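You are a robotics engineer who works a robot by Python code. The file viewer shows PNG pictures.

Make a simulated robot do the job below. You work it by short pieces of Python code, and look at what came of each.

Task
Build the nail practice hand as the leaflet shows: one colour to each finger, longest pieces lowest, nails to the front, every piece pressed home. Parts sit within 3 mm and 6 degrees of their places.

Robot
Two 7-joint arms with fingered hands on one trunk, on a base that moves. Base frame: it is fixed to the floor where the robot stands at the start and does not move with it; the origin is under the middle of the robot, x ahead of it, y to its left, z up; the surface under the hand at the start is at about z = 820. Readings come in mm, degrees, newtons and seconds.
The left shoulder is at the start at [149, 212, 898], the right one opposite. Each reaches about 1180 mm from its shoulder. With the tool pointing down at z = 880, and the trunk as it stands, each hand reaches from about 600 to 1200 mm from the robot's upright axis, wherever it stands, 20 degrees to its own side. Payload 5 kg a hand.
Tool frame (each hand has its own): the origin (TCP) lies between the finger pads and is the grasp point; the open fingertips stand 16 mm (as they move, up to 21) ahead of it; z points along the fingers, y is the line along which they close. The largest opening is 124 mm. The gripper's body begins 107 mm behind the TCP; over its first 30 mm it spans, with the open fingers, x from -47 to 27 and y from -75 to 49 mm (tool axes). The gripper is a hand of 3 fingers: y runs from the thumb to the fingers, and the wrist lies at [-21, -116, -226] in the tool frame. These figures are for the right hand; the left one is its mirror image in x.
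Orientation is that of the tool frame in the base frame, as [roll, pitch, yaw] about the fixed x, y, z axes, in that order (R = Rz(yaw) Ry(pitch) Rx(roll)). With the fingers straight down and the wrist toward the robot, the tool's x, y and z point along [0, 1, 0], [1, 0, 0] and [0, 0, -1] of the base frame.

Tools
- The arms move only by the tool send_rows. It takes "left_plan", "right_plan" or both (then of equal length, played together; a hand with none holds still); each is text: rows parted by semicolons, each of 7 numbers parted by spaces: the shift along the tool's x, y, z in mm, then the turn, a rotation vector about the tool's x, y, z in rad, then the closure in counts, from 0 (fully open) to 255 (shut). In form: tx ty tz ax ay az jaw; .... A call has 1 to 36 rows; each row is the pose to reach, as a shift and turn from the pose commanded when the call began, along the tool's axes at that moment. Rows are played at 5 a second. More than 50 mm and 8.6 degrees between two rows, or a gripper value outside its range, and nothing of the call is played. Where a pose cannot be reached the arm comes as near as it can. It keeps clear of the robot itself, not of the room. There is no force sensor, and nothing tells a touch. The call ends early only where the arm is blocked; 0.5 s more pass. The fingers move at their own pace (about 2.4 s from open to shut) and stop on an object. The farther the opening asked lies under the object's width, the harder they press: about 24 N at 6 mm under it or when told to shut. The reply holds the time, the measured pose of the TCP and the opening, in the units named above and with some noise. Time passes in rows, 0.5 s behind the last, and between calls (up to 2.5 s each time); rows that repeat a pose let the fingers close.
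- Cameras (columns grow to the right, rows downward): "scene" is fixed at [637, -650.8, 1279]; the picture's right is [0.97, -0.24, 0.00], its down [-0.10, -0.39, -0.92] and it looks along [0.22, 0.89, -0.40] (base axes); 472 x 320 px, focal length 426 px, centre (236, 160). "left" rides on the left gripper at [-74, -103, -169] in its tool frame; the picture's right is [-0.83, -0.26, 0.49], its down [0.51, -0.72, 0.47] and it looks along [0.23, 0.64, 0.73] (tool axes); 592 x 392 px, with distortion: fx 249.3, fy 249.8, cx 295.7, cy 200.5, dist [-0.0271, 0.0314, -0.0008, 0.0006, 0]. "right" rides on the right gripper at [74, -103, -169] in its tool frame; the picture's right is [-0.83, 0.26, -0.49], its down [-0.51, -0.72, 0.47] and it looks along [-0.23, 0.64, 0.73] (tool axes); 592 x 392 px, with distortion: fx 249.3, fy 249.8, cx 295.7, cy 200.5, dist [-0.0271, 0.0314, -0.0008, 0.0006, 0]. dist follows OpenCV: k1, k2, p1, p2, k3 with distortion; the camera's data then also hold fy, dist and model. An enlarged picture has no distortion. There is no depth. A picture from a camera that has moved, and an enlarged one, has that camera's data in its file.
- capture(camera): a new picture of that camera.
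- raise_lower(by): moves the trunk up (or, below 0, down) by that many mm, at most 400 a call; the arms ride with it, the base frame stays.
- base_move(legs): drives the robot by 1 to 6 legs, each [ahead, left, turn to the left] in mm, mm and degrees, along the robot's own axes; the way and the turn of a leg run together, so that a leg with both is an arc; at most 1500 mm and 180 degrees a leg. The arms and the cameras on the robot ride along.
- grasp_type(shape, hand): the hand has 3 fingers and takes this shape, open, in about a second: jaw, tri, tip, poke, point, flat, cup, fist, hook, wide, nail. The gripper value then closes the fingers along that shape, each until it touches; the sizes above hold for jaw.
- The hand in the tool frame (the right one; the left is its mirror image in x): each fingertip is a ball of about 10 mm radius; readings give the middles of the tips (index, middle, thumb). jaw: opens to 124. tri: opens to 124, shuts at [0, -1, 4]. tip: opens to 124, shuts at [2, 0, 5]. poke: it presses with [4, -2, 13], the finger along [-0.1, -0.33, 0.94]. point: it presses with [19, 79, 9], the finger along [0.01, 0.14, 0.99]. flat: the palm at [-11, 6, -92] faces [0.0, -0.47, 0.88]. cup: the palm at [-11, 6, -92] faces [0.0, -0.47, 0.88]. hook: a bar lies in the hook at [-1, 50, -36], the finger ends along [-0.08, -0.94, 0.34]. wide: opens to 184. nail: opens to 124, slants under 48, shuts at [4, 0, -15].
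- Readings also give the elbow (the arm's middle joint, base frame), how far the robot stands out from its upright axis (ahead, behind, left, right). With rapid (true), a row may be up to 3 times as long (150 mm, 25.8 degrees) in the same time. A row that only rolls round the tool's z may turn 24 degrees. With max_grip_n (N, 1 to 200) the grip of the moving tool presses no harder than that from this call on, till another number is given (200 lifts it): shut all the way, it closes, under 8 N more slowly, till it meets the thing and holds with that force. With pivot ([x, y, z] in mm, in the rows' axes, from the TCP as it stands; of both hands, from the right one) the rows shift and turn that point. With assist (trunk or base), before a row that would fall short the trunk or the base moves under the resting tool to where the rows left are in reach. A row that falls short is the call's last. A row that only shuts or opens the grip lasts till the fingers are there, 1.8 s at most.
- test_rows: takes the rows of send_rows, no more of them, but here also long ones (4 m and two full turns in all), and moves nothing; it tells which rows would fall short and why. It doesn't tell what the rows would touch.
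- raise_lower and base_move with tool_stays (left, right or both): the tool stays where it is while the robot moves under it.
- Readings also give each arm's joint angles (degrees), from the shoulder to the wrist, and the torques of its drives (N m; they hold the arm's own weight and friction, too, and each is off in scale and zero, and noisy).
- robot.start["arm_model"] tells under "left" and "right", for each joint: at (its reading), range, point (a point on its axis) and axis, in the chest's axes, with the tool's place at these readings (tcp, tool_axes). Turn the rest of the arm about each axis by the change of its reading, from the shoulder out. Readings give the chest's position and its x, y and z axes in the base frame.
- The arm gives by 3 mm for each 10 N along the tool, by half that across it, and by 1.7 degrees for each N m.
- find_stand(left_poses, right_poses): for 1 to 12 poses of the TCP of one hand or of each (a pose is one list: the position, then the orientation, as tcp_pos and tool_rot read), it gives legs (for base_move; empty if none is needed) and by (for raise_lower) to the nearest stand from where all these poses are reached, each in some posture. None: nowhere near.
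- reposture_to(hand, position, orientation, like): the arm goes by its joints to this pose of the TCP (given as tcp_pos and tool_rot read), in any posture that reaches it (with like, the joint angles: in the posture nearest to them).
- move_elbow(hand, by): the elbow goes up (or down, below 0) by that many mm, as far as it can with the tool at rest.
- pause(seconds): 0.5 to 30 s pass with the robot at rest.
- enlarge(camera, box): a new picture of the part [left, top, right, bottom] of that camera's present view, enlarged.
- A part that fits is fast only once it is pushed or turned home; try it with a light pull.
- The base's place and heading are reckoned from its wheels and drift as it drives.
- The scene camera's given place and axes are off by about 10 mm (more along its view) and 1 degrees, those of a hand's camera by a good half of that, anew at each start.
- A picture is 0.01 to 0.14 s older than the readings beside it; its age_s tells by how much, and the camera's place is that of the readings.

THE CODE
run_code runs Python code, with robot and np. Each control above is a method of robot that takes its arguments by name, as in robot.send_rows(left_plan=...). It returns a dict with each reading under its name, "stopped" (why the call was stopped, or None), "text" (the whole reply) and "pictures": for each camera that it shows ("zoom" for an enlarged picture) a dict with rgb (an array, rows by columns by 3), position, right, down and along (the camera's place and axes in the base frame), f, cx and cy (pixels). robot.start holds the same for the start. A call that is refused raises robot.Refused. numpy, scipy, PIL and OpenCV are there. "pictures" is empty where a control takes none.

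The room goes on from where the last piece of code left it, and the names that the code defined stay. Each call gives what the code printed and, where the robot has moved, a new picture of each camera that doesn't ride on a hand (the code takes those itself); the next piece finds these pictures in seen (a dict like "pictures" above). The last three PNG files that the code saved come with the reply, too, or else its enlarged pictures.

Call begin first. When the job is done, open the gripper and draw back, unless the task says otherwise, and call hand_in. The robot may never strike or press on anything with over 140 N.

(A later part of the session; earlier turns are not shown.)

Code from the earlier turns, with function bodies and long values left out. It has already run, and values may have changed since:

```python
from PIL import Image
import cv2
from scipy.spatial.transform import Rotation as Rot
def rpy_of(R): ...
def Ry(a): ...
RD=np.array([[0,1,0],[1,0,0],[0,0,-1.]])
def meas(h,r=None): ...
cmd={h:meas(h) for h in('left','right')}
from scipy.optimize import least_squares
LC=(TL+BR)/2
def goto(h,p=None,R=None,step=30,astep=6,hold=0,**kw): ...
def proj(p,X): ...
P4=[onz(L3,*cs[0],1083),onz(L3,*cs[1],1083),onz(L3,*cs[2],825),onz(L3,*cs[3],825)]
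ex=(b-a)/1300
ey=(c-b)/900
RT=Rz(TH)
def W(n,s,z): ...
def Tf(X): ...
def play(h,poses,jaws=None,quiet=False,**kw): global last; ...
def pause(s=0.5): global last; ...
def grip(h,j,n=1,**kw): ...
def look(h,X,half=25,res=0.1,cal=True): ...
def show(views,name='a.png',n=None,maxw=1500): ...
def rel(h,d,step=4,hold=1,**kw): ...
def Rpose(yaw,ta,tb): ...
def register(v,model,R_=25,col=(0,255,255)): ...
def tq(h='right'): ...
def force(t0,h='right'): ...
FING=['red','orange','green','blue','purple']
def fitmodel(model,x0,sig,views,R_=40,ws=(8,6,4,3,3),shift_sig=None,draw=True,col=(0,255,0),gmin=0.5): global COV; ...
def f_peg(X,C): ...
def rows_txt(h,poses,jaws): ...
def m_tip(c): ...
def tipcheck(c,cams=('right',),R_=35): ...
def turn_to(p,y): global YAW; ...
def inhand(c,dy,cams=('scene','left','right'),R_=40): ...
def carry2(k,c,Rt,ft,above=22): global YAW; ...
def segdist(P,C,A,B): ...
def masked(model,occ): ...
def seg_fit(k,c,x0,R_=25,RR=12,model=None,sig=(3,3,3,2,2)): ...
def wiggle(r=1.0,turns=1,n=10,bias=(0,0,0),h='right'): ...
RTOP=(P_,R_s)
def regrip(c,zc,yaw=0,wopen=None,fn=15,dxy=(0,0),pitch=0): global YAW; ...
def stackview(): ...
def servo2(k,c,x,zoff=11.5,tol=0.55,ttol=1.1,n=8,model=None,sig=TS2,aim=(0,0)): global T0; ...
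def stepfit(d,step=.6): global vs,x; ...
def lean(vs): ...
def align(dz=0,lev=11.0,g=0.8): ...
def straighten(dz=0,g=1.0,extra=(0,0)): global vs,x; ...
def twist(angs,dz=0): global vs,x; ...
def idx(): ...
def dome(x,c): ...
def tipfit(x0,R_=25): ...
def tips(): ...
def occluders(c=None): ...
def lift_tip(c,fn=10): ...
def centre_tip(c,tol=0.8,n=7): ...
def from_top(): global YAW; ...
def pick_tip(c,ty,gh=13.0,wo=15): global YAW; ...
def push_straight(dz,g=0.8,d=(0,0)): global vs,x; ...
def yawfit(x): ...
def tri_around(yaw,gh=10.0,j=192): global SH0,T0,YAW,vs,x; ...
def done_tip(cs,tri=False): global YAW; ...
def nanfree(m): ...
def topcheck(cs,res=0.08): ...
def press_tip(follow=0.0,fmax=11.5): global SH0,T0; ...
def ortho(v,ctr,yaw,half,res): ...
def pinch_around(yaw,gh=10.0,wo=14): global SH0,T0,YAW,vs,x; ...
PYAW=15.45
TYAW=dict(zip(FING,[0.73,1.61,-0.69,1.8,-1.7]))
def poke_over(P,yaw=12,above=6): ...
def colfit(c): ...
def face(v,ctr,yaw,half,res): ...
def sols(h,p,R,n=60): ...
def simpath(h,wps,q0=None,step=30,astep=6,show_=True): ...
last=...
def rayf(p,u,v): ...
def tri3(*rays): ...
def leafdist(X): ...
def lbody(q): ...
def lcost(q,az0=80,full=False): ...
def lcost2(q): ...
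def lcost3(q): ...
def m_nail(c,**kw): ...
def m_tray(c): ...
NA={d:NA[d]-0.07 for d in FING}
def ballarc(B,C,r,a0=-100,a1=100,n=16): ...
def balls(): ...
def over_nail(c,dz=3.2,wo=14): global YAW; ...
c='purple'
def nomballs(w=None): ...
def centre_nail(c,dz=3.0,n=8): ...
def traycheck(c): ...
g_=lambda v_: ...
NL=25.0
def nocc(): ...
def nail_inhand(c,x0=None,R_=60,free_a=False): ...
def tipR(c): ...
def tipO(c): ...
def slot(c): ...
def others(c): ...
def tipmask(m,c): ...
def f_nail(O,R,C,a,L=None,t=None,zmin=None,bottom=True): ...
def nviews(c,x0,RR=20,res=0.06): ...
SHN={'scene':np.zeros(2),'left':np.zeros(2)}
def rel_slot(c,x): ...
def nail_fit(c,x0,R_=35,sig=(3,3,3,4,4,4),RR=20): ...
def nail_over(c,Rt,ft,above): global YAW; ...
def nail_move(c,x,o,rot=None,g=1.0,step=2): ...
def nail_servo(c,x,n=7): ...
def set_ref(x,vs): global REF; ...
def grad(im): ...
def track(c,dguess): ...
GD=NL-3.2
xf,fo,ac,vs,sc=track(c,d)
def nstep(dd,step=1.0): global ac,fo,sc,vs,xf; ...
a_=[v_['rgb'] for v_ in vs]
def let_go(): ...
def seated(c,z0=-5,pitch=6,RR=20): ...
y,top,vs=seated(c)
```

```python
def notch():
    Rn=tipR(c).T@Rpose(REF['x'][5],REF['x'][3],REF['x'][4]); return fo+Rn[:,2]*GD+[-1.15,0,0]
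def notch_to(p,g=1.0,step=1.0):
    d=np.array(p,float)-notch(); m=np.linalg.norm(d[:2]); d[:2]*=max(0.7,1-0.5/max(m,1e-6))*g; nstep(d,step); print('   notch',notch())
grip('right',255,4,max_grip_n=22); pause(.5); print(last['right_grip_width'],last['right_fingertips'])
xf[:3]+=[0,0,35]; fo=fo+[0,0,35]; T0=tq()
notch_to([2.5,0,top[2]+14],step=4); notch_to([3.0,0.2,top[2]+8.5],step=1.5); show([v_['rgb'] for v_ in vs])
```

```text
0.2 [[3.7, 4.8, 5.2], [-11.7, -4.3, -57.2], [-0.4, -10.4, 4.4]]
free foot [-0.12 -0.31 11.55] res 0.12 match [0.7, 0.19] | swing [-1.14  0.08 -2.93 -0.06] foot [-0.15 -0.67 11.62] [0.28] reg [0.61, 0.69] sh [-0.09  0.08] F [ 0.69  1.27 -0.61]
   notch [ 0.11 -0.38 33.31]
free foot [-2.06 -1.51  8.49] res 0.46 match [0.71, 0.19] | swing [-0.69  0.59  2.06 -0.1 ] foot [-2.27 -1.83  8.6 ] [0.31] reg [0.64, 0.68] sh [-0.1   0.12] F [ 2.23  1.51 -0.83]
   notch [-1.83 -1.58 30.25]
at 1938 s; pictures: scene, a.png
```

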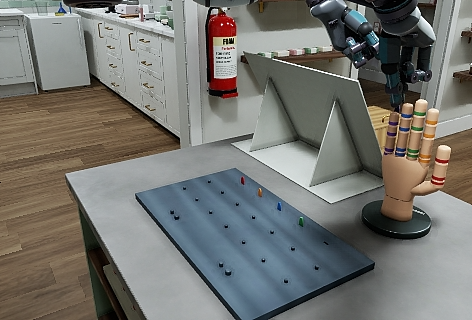

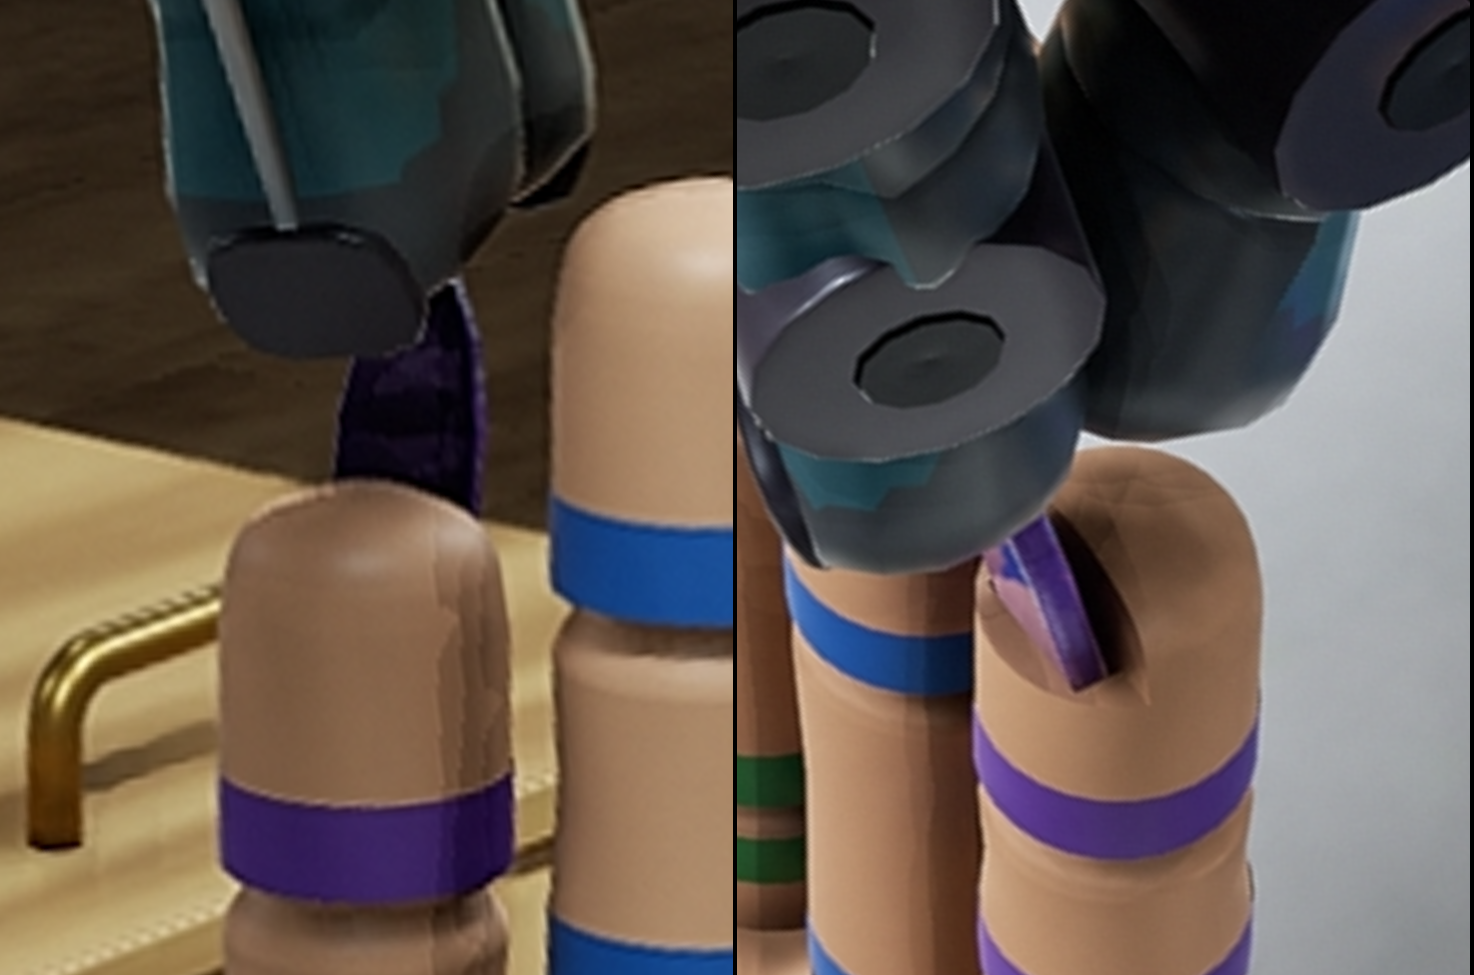

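```python
def set_ref2(nt):
    "reference pictures of the shut pinch, whose notch is at nt (slot axes)"
    global REF2,NT_
    P=slot(c)+tipR(c)@np.array(nt,float); x0=np.array([*Tf(slot(c)+[0,0,-5]),0,0,PYAW+TYAW[c]]); vs=pviews(c,nt[2])[0]; REF2=dict(P=P,T={}); NT_=np.array(nt,float)
    for v in vs:
        u=proj(v,P[None])[0]; cu=np.round(u).astype(int); f=lambda mm:int(mm/v['res'])
        l,r_,t,b=(14,6,9,8) if v['h']=='scene' else (16,19,10,6)
        y0=max(cu[1]-f(t),0); x0=max(cu[0]-f(l),0); REF2['T'][v['h']]=(v['rgb'][y0:cu[1]+f(b),x0:cu[0]+f(r_)],u-[x0,y0])
    return vs
def pviews(c,zn):
    x0=np.array([*Tf(slot(c)+[0,0,max(zn-12,0)]),0,0,PYAW+TYAW[c]]); vs=[];qs=[]; lo=tipO(c)[2]-4; hi=x0[2]+28; res=0.06; O=slot(c); R=tipR(c)
    occ=others(c)+nocc()+[(O+R@[0,y,0],O+R@[2,y,16],2.8) for y in(-3.5,0,3.5)]
    for h in('scene','left'):
        v=look(h,np.r_[tipO(c)[:2],(lo+hi)/2],(24,(hi-lo)/2+2),res); s0=SHN[h]; v['cx']+=s0[0]/res; v['cy']+=s0[1]/res; v['res']=res
        m=masked(m_tip(c),occ); xt=[*Tf(tipO(c)),0,0,PYAW+TYAW[c]]
        q,s=register(v,lambda C:m(xt,C,0),45 if h=='scene' else 75); s=s*10*res
        if h=='scene': SHN[h]=s0+s
        else: SHN['l']=s
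        vs.append(v); qs.append(q)
    return vs,qs
def track2(guess):
    global NT_,vs,NY_
    vs,qs=pviews(c,guess[2]); U=[];sc=[]; R=tipR(c); Pg=slot(c)+R@guess
    for v in vs:
        T,a=REF2['T'][v['h']]; u=proj(v,Pg[None])[0]-a; R_=80; G=cv2.copyMakeBorder(grad(v['rgb']),300,300,300,300,cv2.BORDER_CONSTANT)
        X0,Y0=np.round(u).astype(int)+300-R_; S=cv2.matchTemplate(G[Y0:Y0+T.shape[0]+2*R_,X0:X0+T.shape[1]+2*R_],grad(T),cv2.TM_CCORR_NORMED)
        j,i=np.unravel_index(S.argmax(),S.shape); U.append(np.array([X0+i-300,Y0+j-300])+a); sc.append(round(float(S.max()),2))
    o=least_squares(lambda d:np.concatenate([(proj(v,(slot(c)+R@d)[None])[0]-u)*v['res'] for v,u in zip(vs,U)]),guess); NT_=o.x
    def m(y,C,j):
        Rn=R@Ry(y[1]); return f_nail(slot(c)+R@[y[0],0,0]+Rn@[0,0,-5.5],Rn,C,NA[c],bottom=False)
    best=None; mm=tipmask(masked(m,nocc()+others(c)),c)
    for p0 in(0,4,8,12):
        y,q,sh=fitmodel(mm,[0,p0],[.4,5],vs[1:],R_=0,ws=(12,8,5,4),draw=False)
        if best is None or q[0]>best[0]: best=(q[0],y)
    NY_,q,sh=fitmodel(mm,best[1],[.4,5],vs[1:],R_=0,ws=(5,4))
    f=force(T0); print('notch',NT_,'res',np.round(np.abs(o.fun).max(),2),'match',sc,'| nail x,pitch',NY_,q,'reg',qs,'sh',SHN['scene'],'F',f); return f
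def pstep(dd,step=1.0):
    rel('right',Tf(tipR(c)@np.array(dd,float)),step=step,quiet=True); pause(.5); return track2(NT_+np.array(dd,float))
# notch place: x from the commands, y and z from the good scene match
v=vs[0]; u=proj(v,(slot(c)+tipR(c)@notch())[None])[0]
o=least_squares(lambda yz:proj(v,(slot(c)+tipR(c)@[3.8+1.5,*yz])[None])[0]-u,[0,29]); print(o.x)
set_ref2([3.8,o.x[0],o.x[1]]); T0=tq()
f=pstep([0,-NT_[1]*.7,-1.5]); f=pstep([-3.0,0,0]); show(vs)
```

```text
[ 1.67 28.18]
notch [ 3.81  1.71 27.14] res 0.02 match [0.86, 0.91] | nail x,pitch [ 0.05 11.89] [0.74] reg [0.64, 0.68] sh [-0.08  0.09] F [-0.56 -0.44 -0.19]
notch [ 1.18  1.36 27.14] res 0.08 match [0.87, 0.86] | nail x,pitch [0.05 9.8 ] [0.67] reg [0.61, 0.69] sh [-0.08  0.12] F [-3.14 -1.21  1.72]
at 1948 s; pictures: scene, a.png
```

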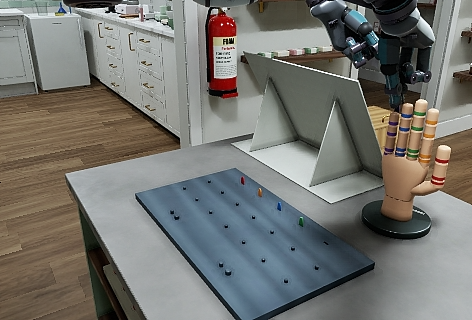

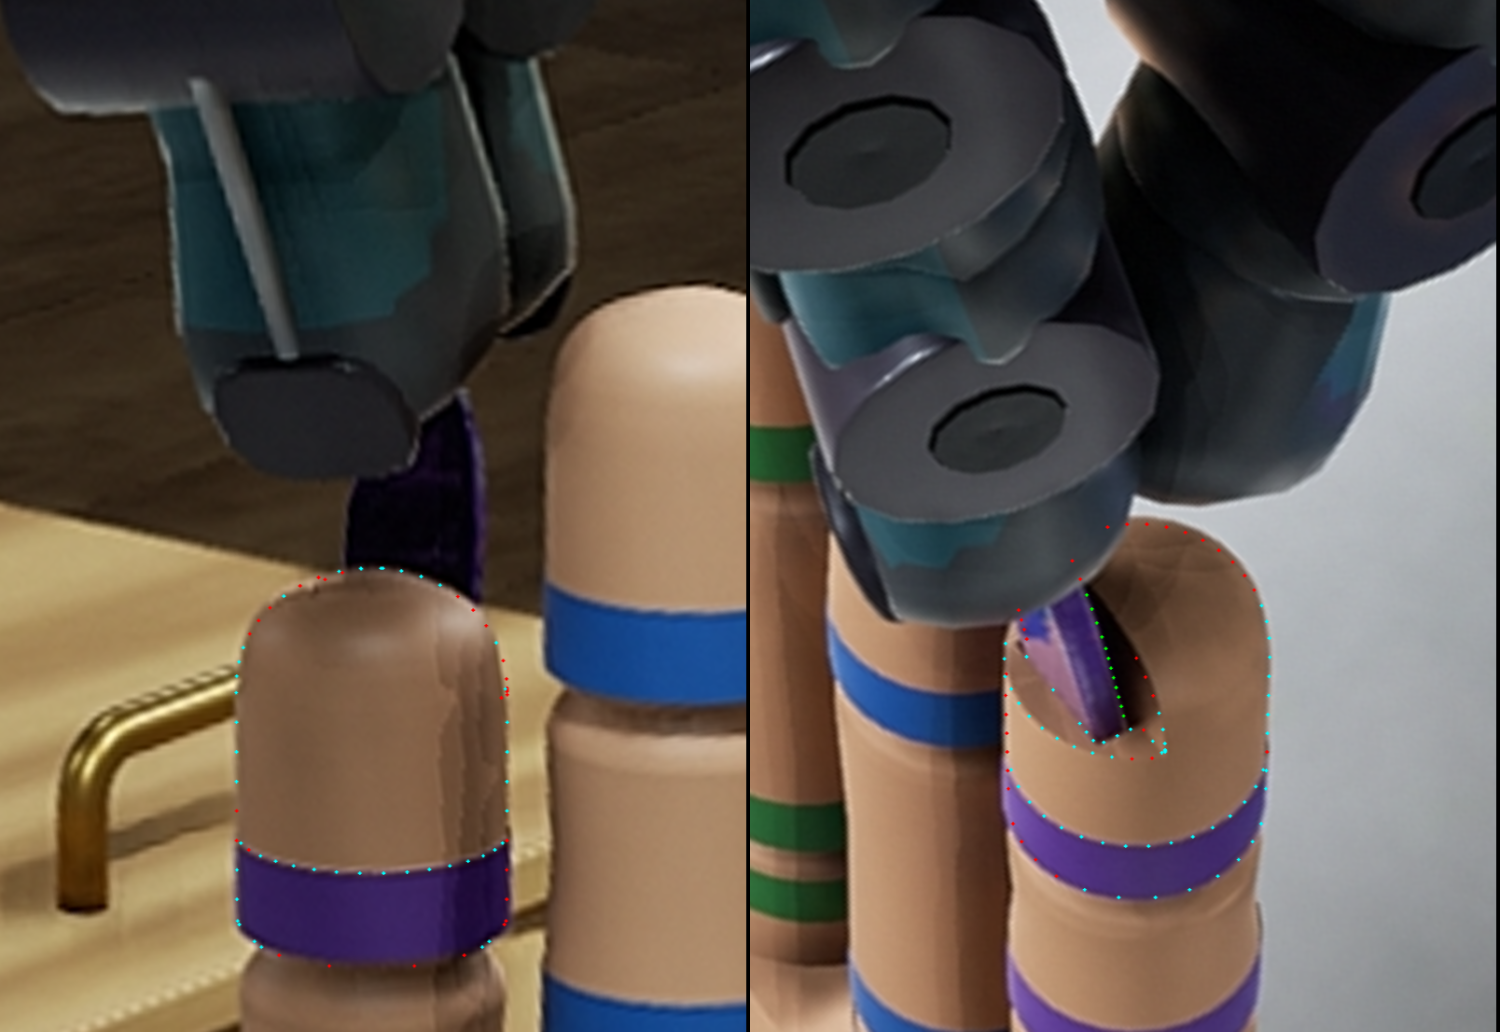

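```python
f=pstep([-1.2,-1.1,-0.8]); a_=[vs[1]]
for i in range(2):
    d=np.array([-0.3,0,0])-NT_; f=pstep([np.clip(d[0]*.7,-1,1),np.clip(d[1]*.7,-1,1),-1.5]); a_.append(vs[1])
    if f[2]>4: break
show(a_)
```

```text
notch [ 0.03  0.46 26.43] res 0.09 match [0.86, 0.81] | nail x,pitch [-0.13 10.25] [0.68] reg [0.62, 0.7] sh [-0.07  0.15] F [-1.36 -1.38  1.25]
notch [-0.65  0.48 25.83] res 0.05 match [0.89, 0.78] | nail x,pitch [0.29 4.77] [0.76] reg [0.61, 0.74] sh [-0.03  0.17] F [0.52 0.26 1.48]
notch [-0.12  0.15 25.16] res 0.08 match [0.86, 0.78] | nail x,pitch [0.39 5.28] [0.79] reg [0.73, 0.71] sh [0.01 0.22] F [-0.18 -0.89  2.83]
at 1959 s; pictures: scene, a.png
```

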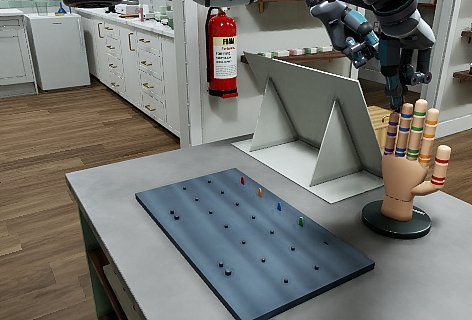

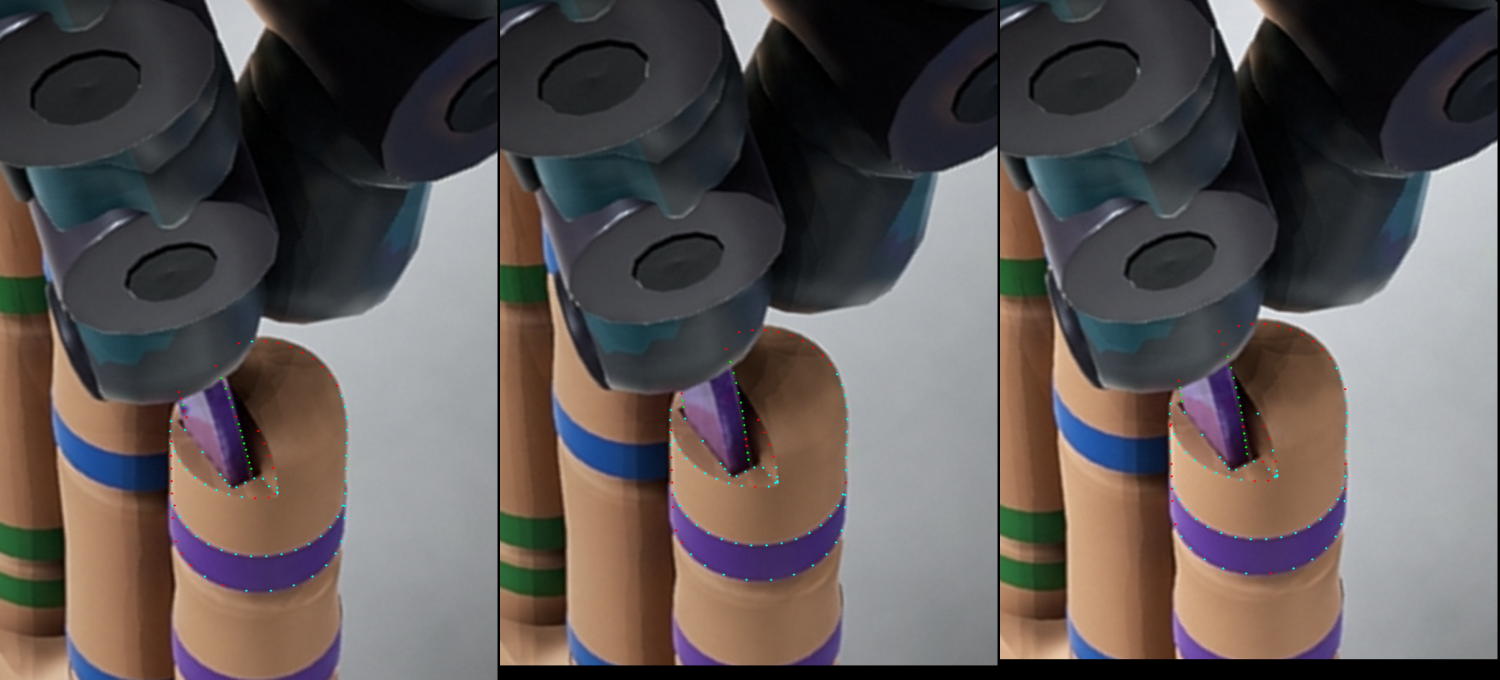

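```python
f=pstep([-1.6,0,0]); a_=[vs[1]]
for i in range(3):
    f=pstep([np.clip(-(NY_[1]-1.0)*0.25,-0.8,0.8),np.clip(-NT_[1]*.7,-1,1),-1.5]); a_.append(vs[1])
    if f[2]>6.5: break
show(a_)
```

```text
notch [-1.79  0.66 25.46] res 0.14 match [0.85, 0.72] | nail x,pitch [0.36 0.09] [0.72] reg [0.62, 0.67] sh [0.21 0.21] F [-0.39 -0.59  2.6 ]
notch [-4.09 -0.7  24.78] res 2.0 match [0.82, 0.5] | nail x,pitch [0.18 3.57] [0.62] reg [0.54, 0.55] sh [0.9  0.18] F [-1.78  0.43  4.64]
notch [-4.29 -0.22 23.87] res 2.04 match [0.81, 0.49] | nail x,pitch [0.21 4.02] [0.64] reg [0.53, 0.45] sh [0.85 0.19] F [-0.17  1.37  5.7 ]
notch [-6.73  3.22 19.  ] res 1.78 match [0.79, 0.17] | nail x,pitch [ 0.09 14.66] [0.22] reg [0.15, 0.38] sh [ 3.76 -0.41] F [-2.44 -1.01  0.8 ]
at 1970 s; pictures: scene, a.png
```

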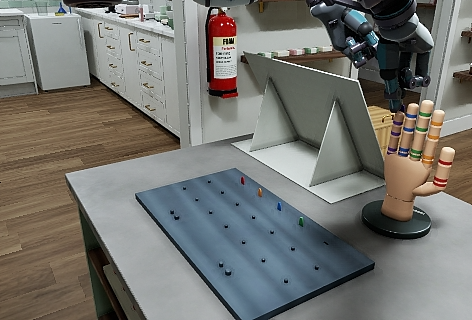

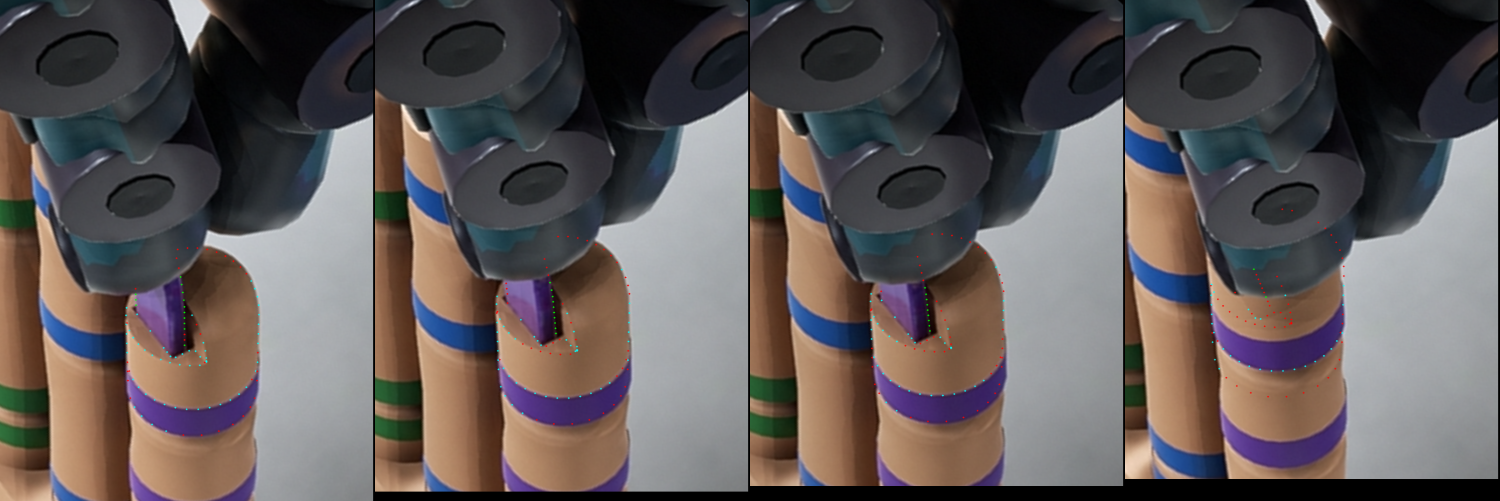

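```python
print(last['right_fingertips'],last['right_grip_width'],Tf(cmd['right'][0]),Tf(meas('right')[0]))
vs=[look(h,slot(c)+[0,0,8],(40,40),0.11) for h in('scene','left','right')]; show(vs+[look('scene',W(1083,-335,935),(110,125),0.34)],n=2)
```

```text
[[4.0, 2.6, 4.5], [-12.0, -3.0, -57.1], [-1.6, -9.6, 3.6]] 0.2 [1073.53 -297.99 1059.58] [1074.24 -297.44 1060.8 ]
at 1972 s; pictures: a.png
```

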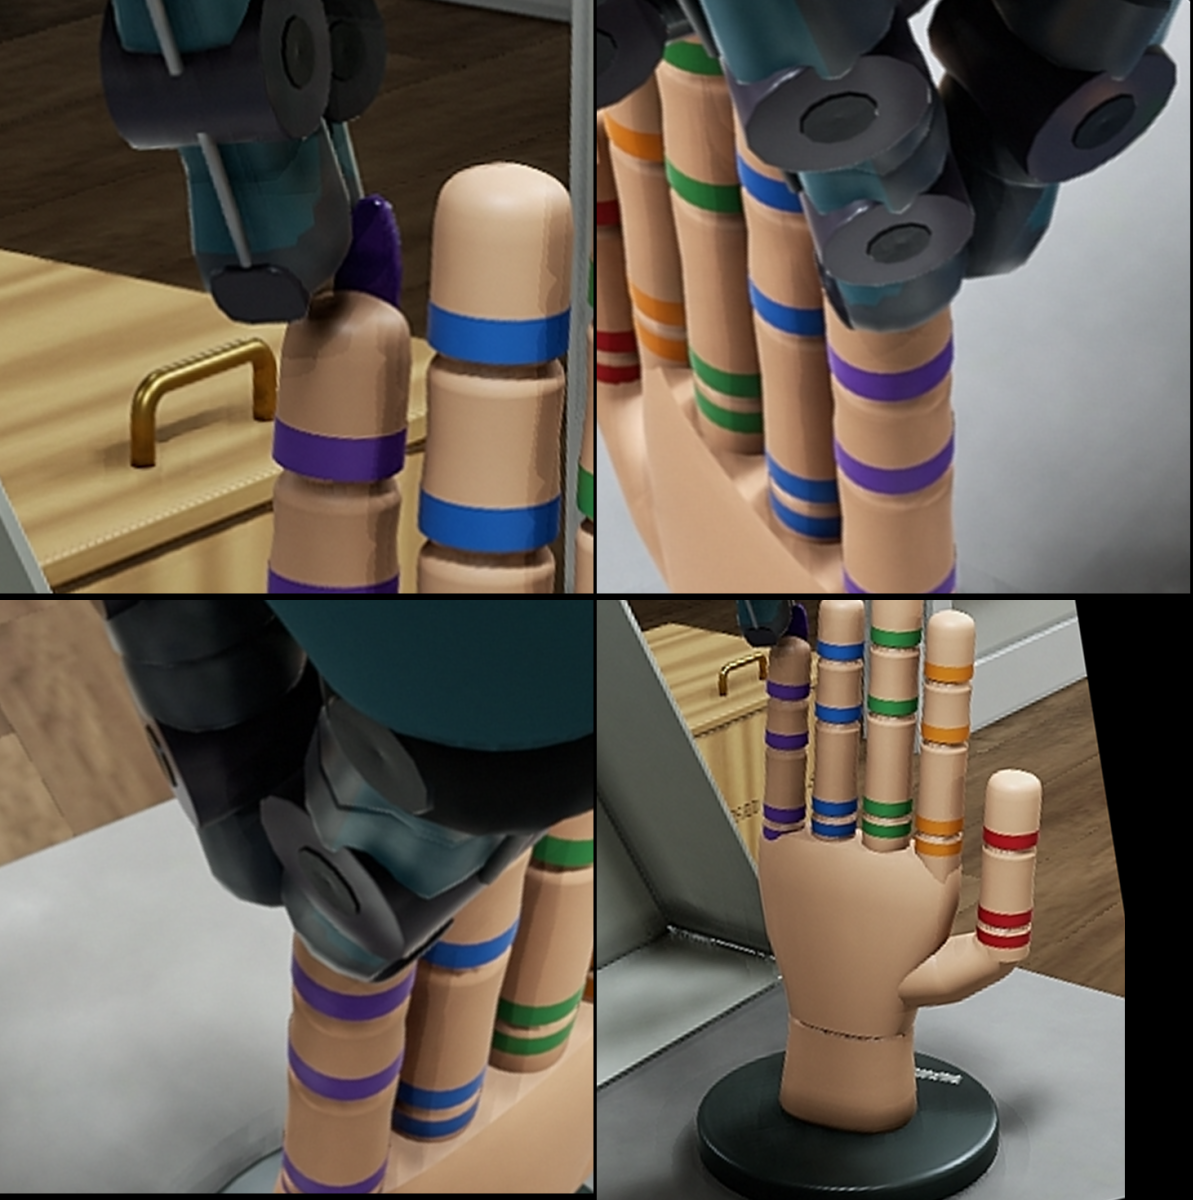

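```python
rel('right',Tf(tipR(c)@[0,14,3]),step=0.7,quiet=True); pause(.5)
a=look('scene',slot(c)+[0,0,8],(40,40),0.11)
rel('right',Tf(tipR(c)@[0,4,30]),step=3,quiet=True); goto('right',W(1040,-370,1150),None,step=12,quiet=True); pause(1)
vs=[a]+[look(h,slot(c)+[0,0,8],(40,40),0.11) for h in('scene','left')]; show(vs+[look('scene',W(1083,-335,935),(110,125),0.34)],n=2)
```

```text
at 1986 s; pictures: scene, a.png
```

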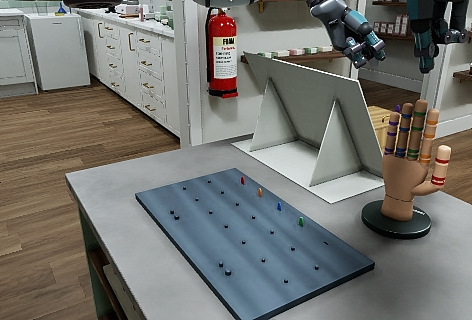

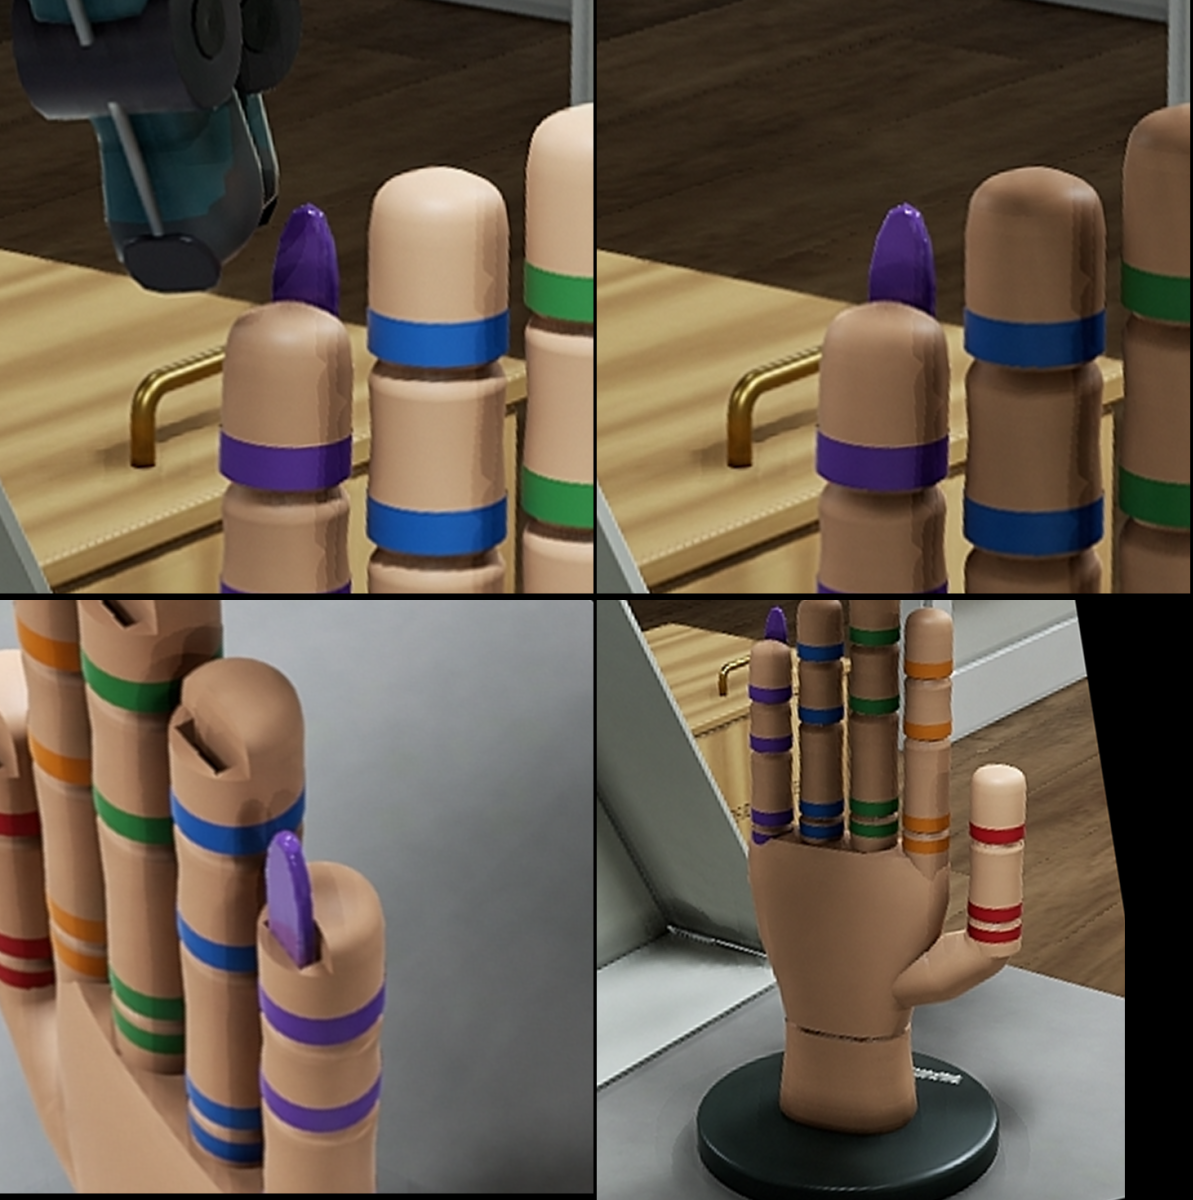

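```python
import inspect
SHN['scene']=np.zeros(2)
print(SHN)
```

```text
{'scene': array([0., 0.]), 'left': array([0., 0.]), 'l': array([-4.41, -1.52])}
at 1986 s; pictures: none, as the robot has not moved
```

```python
y,top,vs=seated('purple',z0=-7,pitch=0)
print(SHN)
show(vs,'a.png'); show([v['rgb'] for v in vs],'b.png'); show(stackview(),'c.png')
```

```text
purple at mouth [ 0.06 -0.11] depth 3.9398248896411383 rot [2.04 0.49 0.7 ] top [ 0.25 -0.86 21.05] q [0.55, 0.62] [0.83, 0.91]
{'scene': array([ 0.66, -0.09]), 'left': array([0., 0.]), 'l': array([-0.6 ,  0.94])}
at 1991 s; pictures: a.png, b.png, c.png
```

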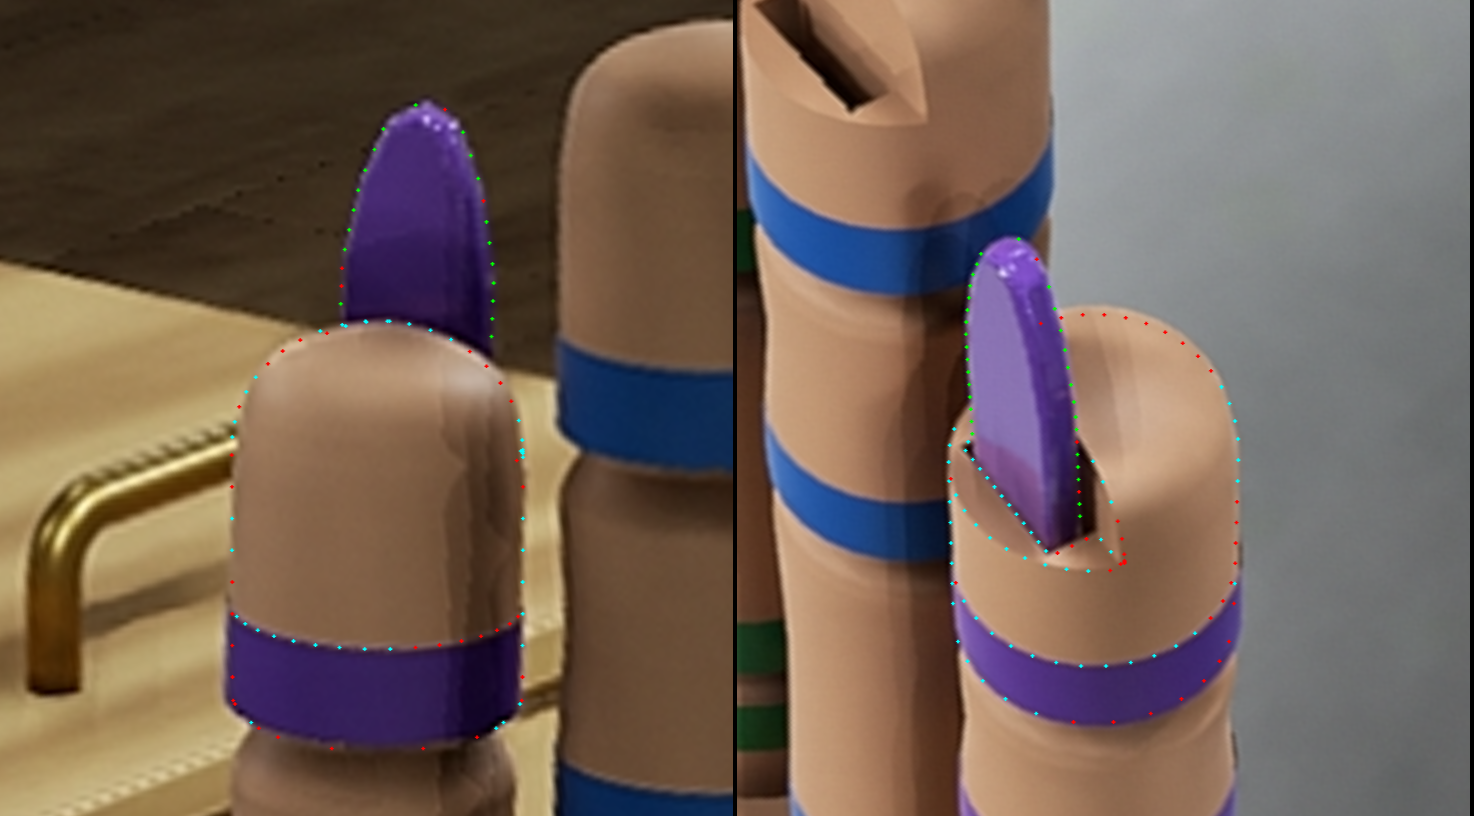

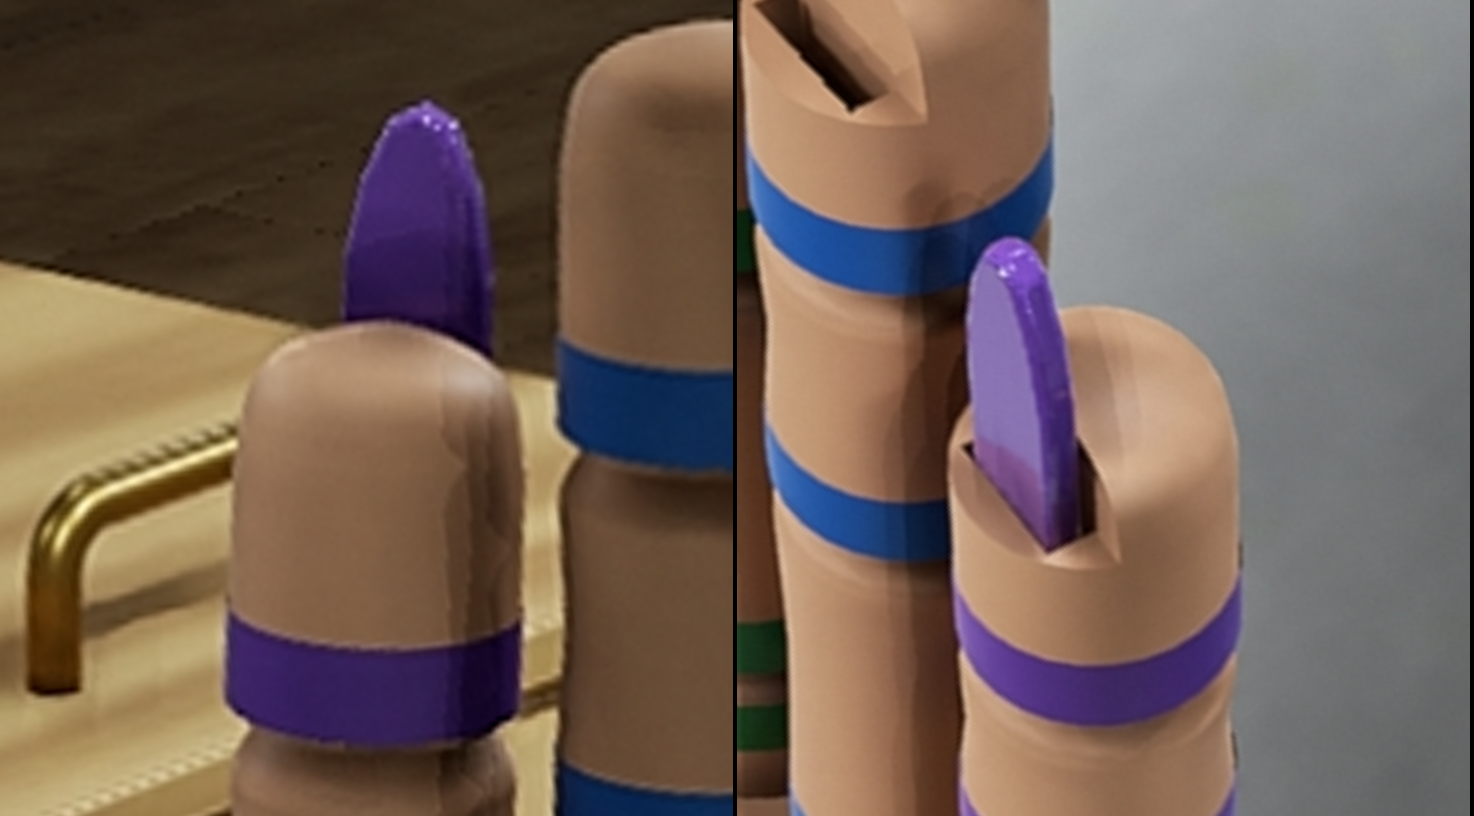

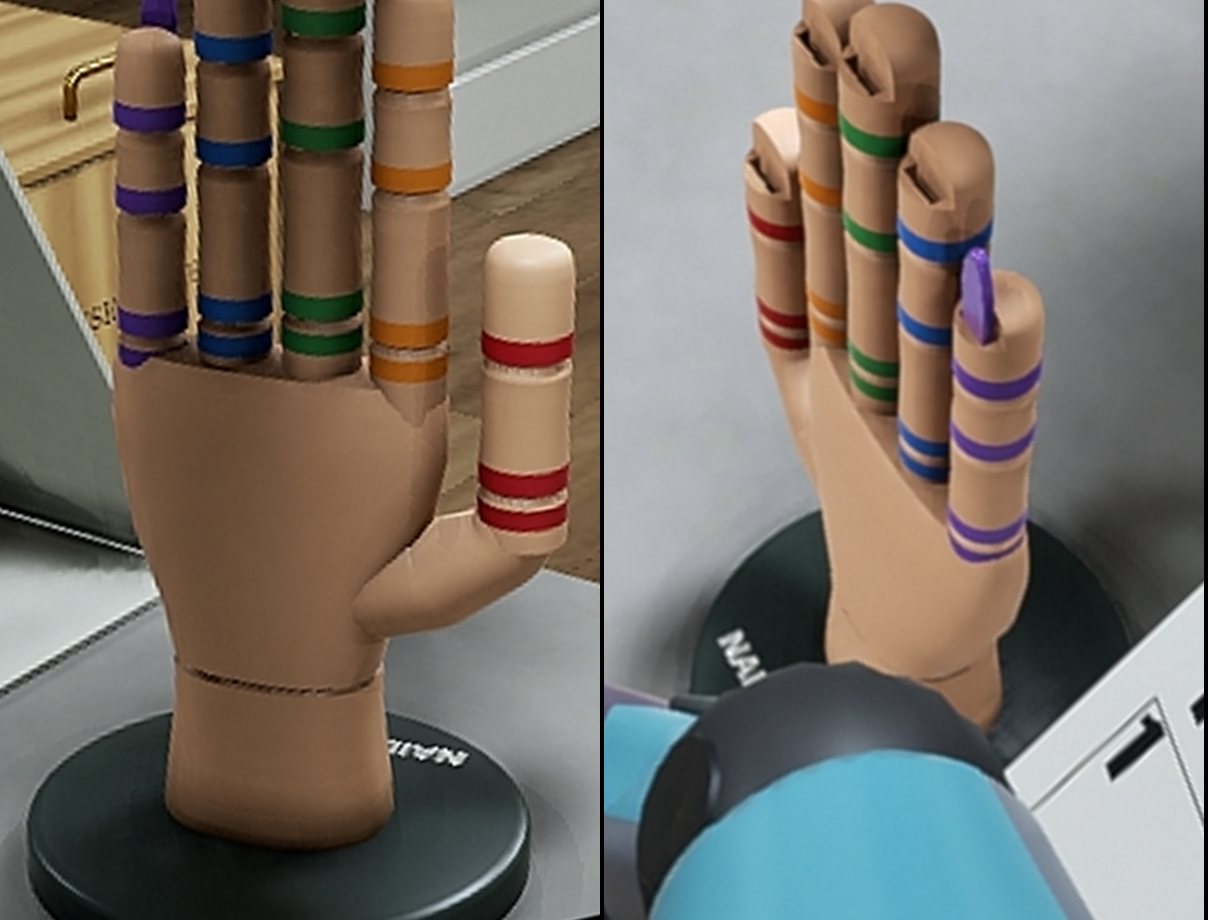

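```python
import os
print(sorted(os.listdir('.'))[:200])
print(Tf(RTOP[0]), rpy_of(RT.T@RTOP[1]@RD))
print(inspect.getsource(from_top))
p,R=RTOP[0]+W(-12,50,50),RTOP[1]
print('cam',Tf(p+R@[74,-103,-169]),'along',Tf(R@[-0.23,0.64,0.73]),'tcp',Tf(p))
print({c:Tf(slot(c)) for c in FING})
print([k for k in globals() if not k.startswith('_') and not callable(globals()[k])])
```

```text
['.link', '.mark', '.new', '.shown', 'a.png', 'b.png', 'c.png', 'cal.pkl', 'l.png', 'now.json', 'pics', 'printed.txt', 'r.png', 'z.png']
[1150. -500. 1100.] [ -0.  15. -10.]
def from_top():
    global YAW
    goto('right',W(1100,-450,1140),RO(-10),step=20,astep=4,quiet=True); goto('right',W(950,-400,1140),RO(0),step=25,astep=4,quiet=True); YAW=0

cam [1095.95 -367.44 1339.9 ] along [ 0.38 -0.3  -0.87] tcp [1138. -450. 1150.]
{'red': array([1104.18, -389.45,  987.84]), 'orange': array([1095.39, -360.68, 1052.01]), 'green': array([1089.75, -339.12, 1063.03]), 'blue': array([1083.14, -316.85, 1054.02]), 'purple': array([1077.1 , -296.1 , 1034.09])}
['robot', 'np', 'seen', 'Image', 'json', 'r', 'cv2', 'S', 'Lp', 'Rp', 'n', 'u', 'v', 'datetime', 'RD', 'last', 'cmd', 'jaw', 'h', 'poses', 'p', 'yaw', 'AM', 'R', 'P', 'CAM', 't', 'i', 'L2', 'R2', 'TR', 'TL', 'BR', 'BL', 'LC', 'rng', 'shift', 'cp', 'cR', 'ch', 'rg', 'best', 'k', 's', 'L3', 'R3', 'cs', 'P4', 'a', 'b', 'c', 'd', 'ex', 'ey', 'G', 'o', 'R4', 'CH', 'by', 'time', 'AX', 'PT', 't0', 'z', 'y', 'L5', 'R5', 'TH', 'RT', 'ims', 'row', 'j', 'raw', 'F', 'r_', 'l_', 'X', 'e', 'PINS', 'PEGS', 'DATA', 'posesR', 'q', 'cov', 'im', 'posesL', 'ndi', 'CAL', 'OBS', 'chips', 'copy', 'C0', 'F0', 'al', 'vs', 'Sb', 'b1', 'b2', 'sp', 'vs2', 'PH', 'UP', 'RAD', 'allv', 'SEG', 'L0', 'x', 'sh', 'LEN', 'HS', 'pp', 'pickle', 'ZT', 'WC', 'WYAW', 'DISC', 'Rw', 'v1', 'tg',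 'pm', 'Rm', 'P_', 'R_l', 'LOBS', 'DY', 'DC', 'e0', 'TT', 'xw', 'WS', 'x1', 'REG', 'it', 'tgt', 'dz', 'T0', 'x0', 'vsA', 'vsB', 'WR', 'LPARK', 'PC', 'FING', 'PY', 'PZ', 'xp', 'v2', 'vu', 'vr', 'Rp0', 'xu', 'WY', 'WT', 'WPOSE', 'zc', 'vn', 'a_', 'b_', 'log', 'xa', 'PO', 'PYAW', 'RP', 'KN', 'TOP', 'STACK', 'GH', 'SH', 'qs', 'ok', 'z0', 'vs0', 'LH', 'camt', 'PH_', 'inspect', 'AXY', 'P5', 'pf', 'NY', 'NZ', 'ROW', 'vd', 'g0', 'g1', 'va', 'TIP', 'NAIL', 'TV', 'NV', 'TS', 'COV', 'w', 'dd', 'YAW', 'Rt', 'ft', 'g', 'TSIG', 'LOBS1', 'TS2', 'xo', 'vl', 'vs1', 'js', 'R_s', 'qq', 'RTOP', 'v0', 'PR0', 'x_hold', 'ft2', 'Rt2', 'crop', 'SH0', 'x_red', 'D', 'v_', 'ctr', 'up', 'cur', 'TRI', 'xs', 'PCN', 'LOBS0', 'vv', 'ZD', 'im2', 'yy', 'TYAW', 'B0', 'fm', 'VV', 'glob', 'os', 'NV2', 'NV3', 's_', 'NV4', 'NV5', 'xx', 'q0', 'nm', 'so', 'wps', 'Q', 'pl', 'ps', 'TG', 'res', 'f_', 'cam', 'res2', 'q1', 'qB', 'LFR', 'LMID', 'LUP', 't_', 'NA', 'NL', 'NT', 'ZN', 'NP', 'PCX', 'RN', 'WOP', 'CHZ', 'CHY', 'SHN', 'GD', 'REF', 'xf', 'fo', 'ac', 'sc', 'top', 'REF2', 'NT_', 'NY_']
at 1991 s; pictures: none, as the robot has not moved
```

```python
fs=sorted([f for f in os.listdir('pics') if f.endswith('.png')],key=lambda f:int(f.split('_')[0]))[:36]
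ims=[]
for f in fs:
    im=np.array(Image.open('pics/'+f).convert('RGB').resize((246,164))); cv2.putText(im,f[:-4],(2,14),0,0.5,(255,255,0),1); ims.append(im)
show(ims,'a.png',n=6)
```

```text
at 1991 s; pictures: a.png
```

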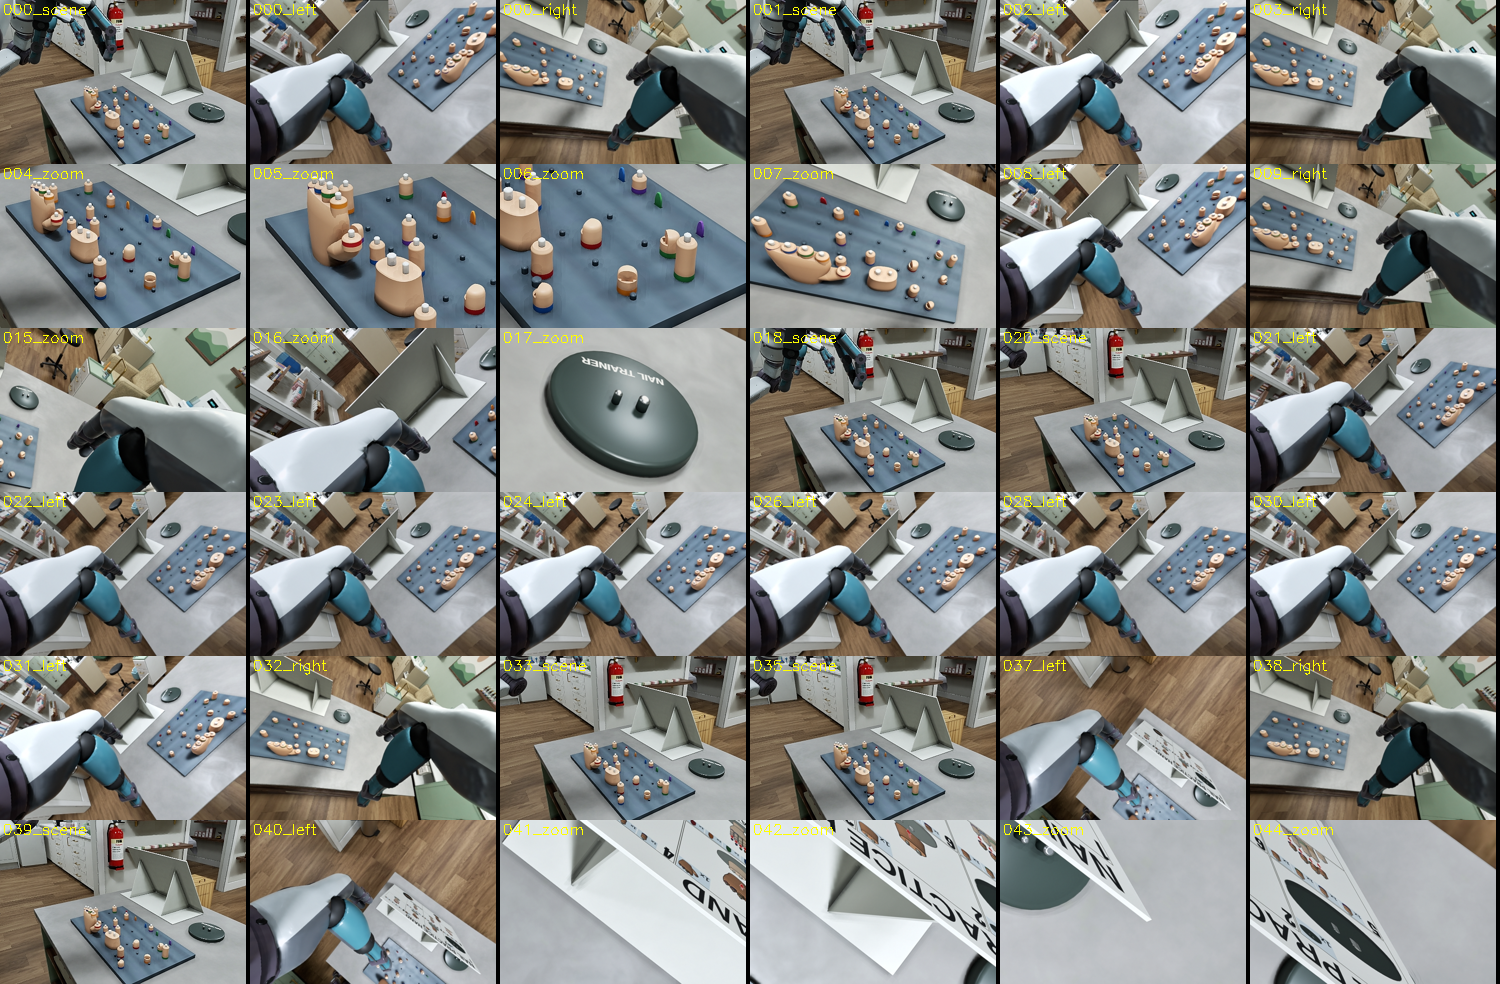

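```python
fs=sorted([f for f in os.listdir('pics') if f.endswith('.png')],key=lambda f:int(f.split('_')[0]))[36:72]
ims=[]
for f in fs:
    im=np.array(Image.open('pics/'+f).convert('RGB').resize((246,164))); cv2.putText(im,f[:-4],(2,14),0,0.5,(255,0,0),1); ims.append(im)
show(ims,'a.png',n=6); print(LC, P4, ex, ey)
```

```text
[1076.9   313.57  954.29] [array([1080.44,   98.59, 1083.  ]), array([ 954.91,  491.8 , 1083.  ]), array([1094.6 ,  536.21,  825.  ]), array([1221.41,  139.83,  825.  ])] [-0.1  0.3  0. ] [ 0.16  0.05 -0.29]
at 1991 s; pictures: a.png
```

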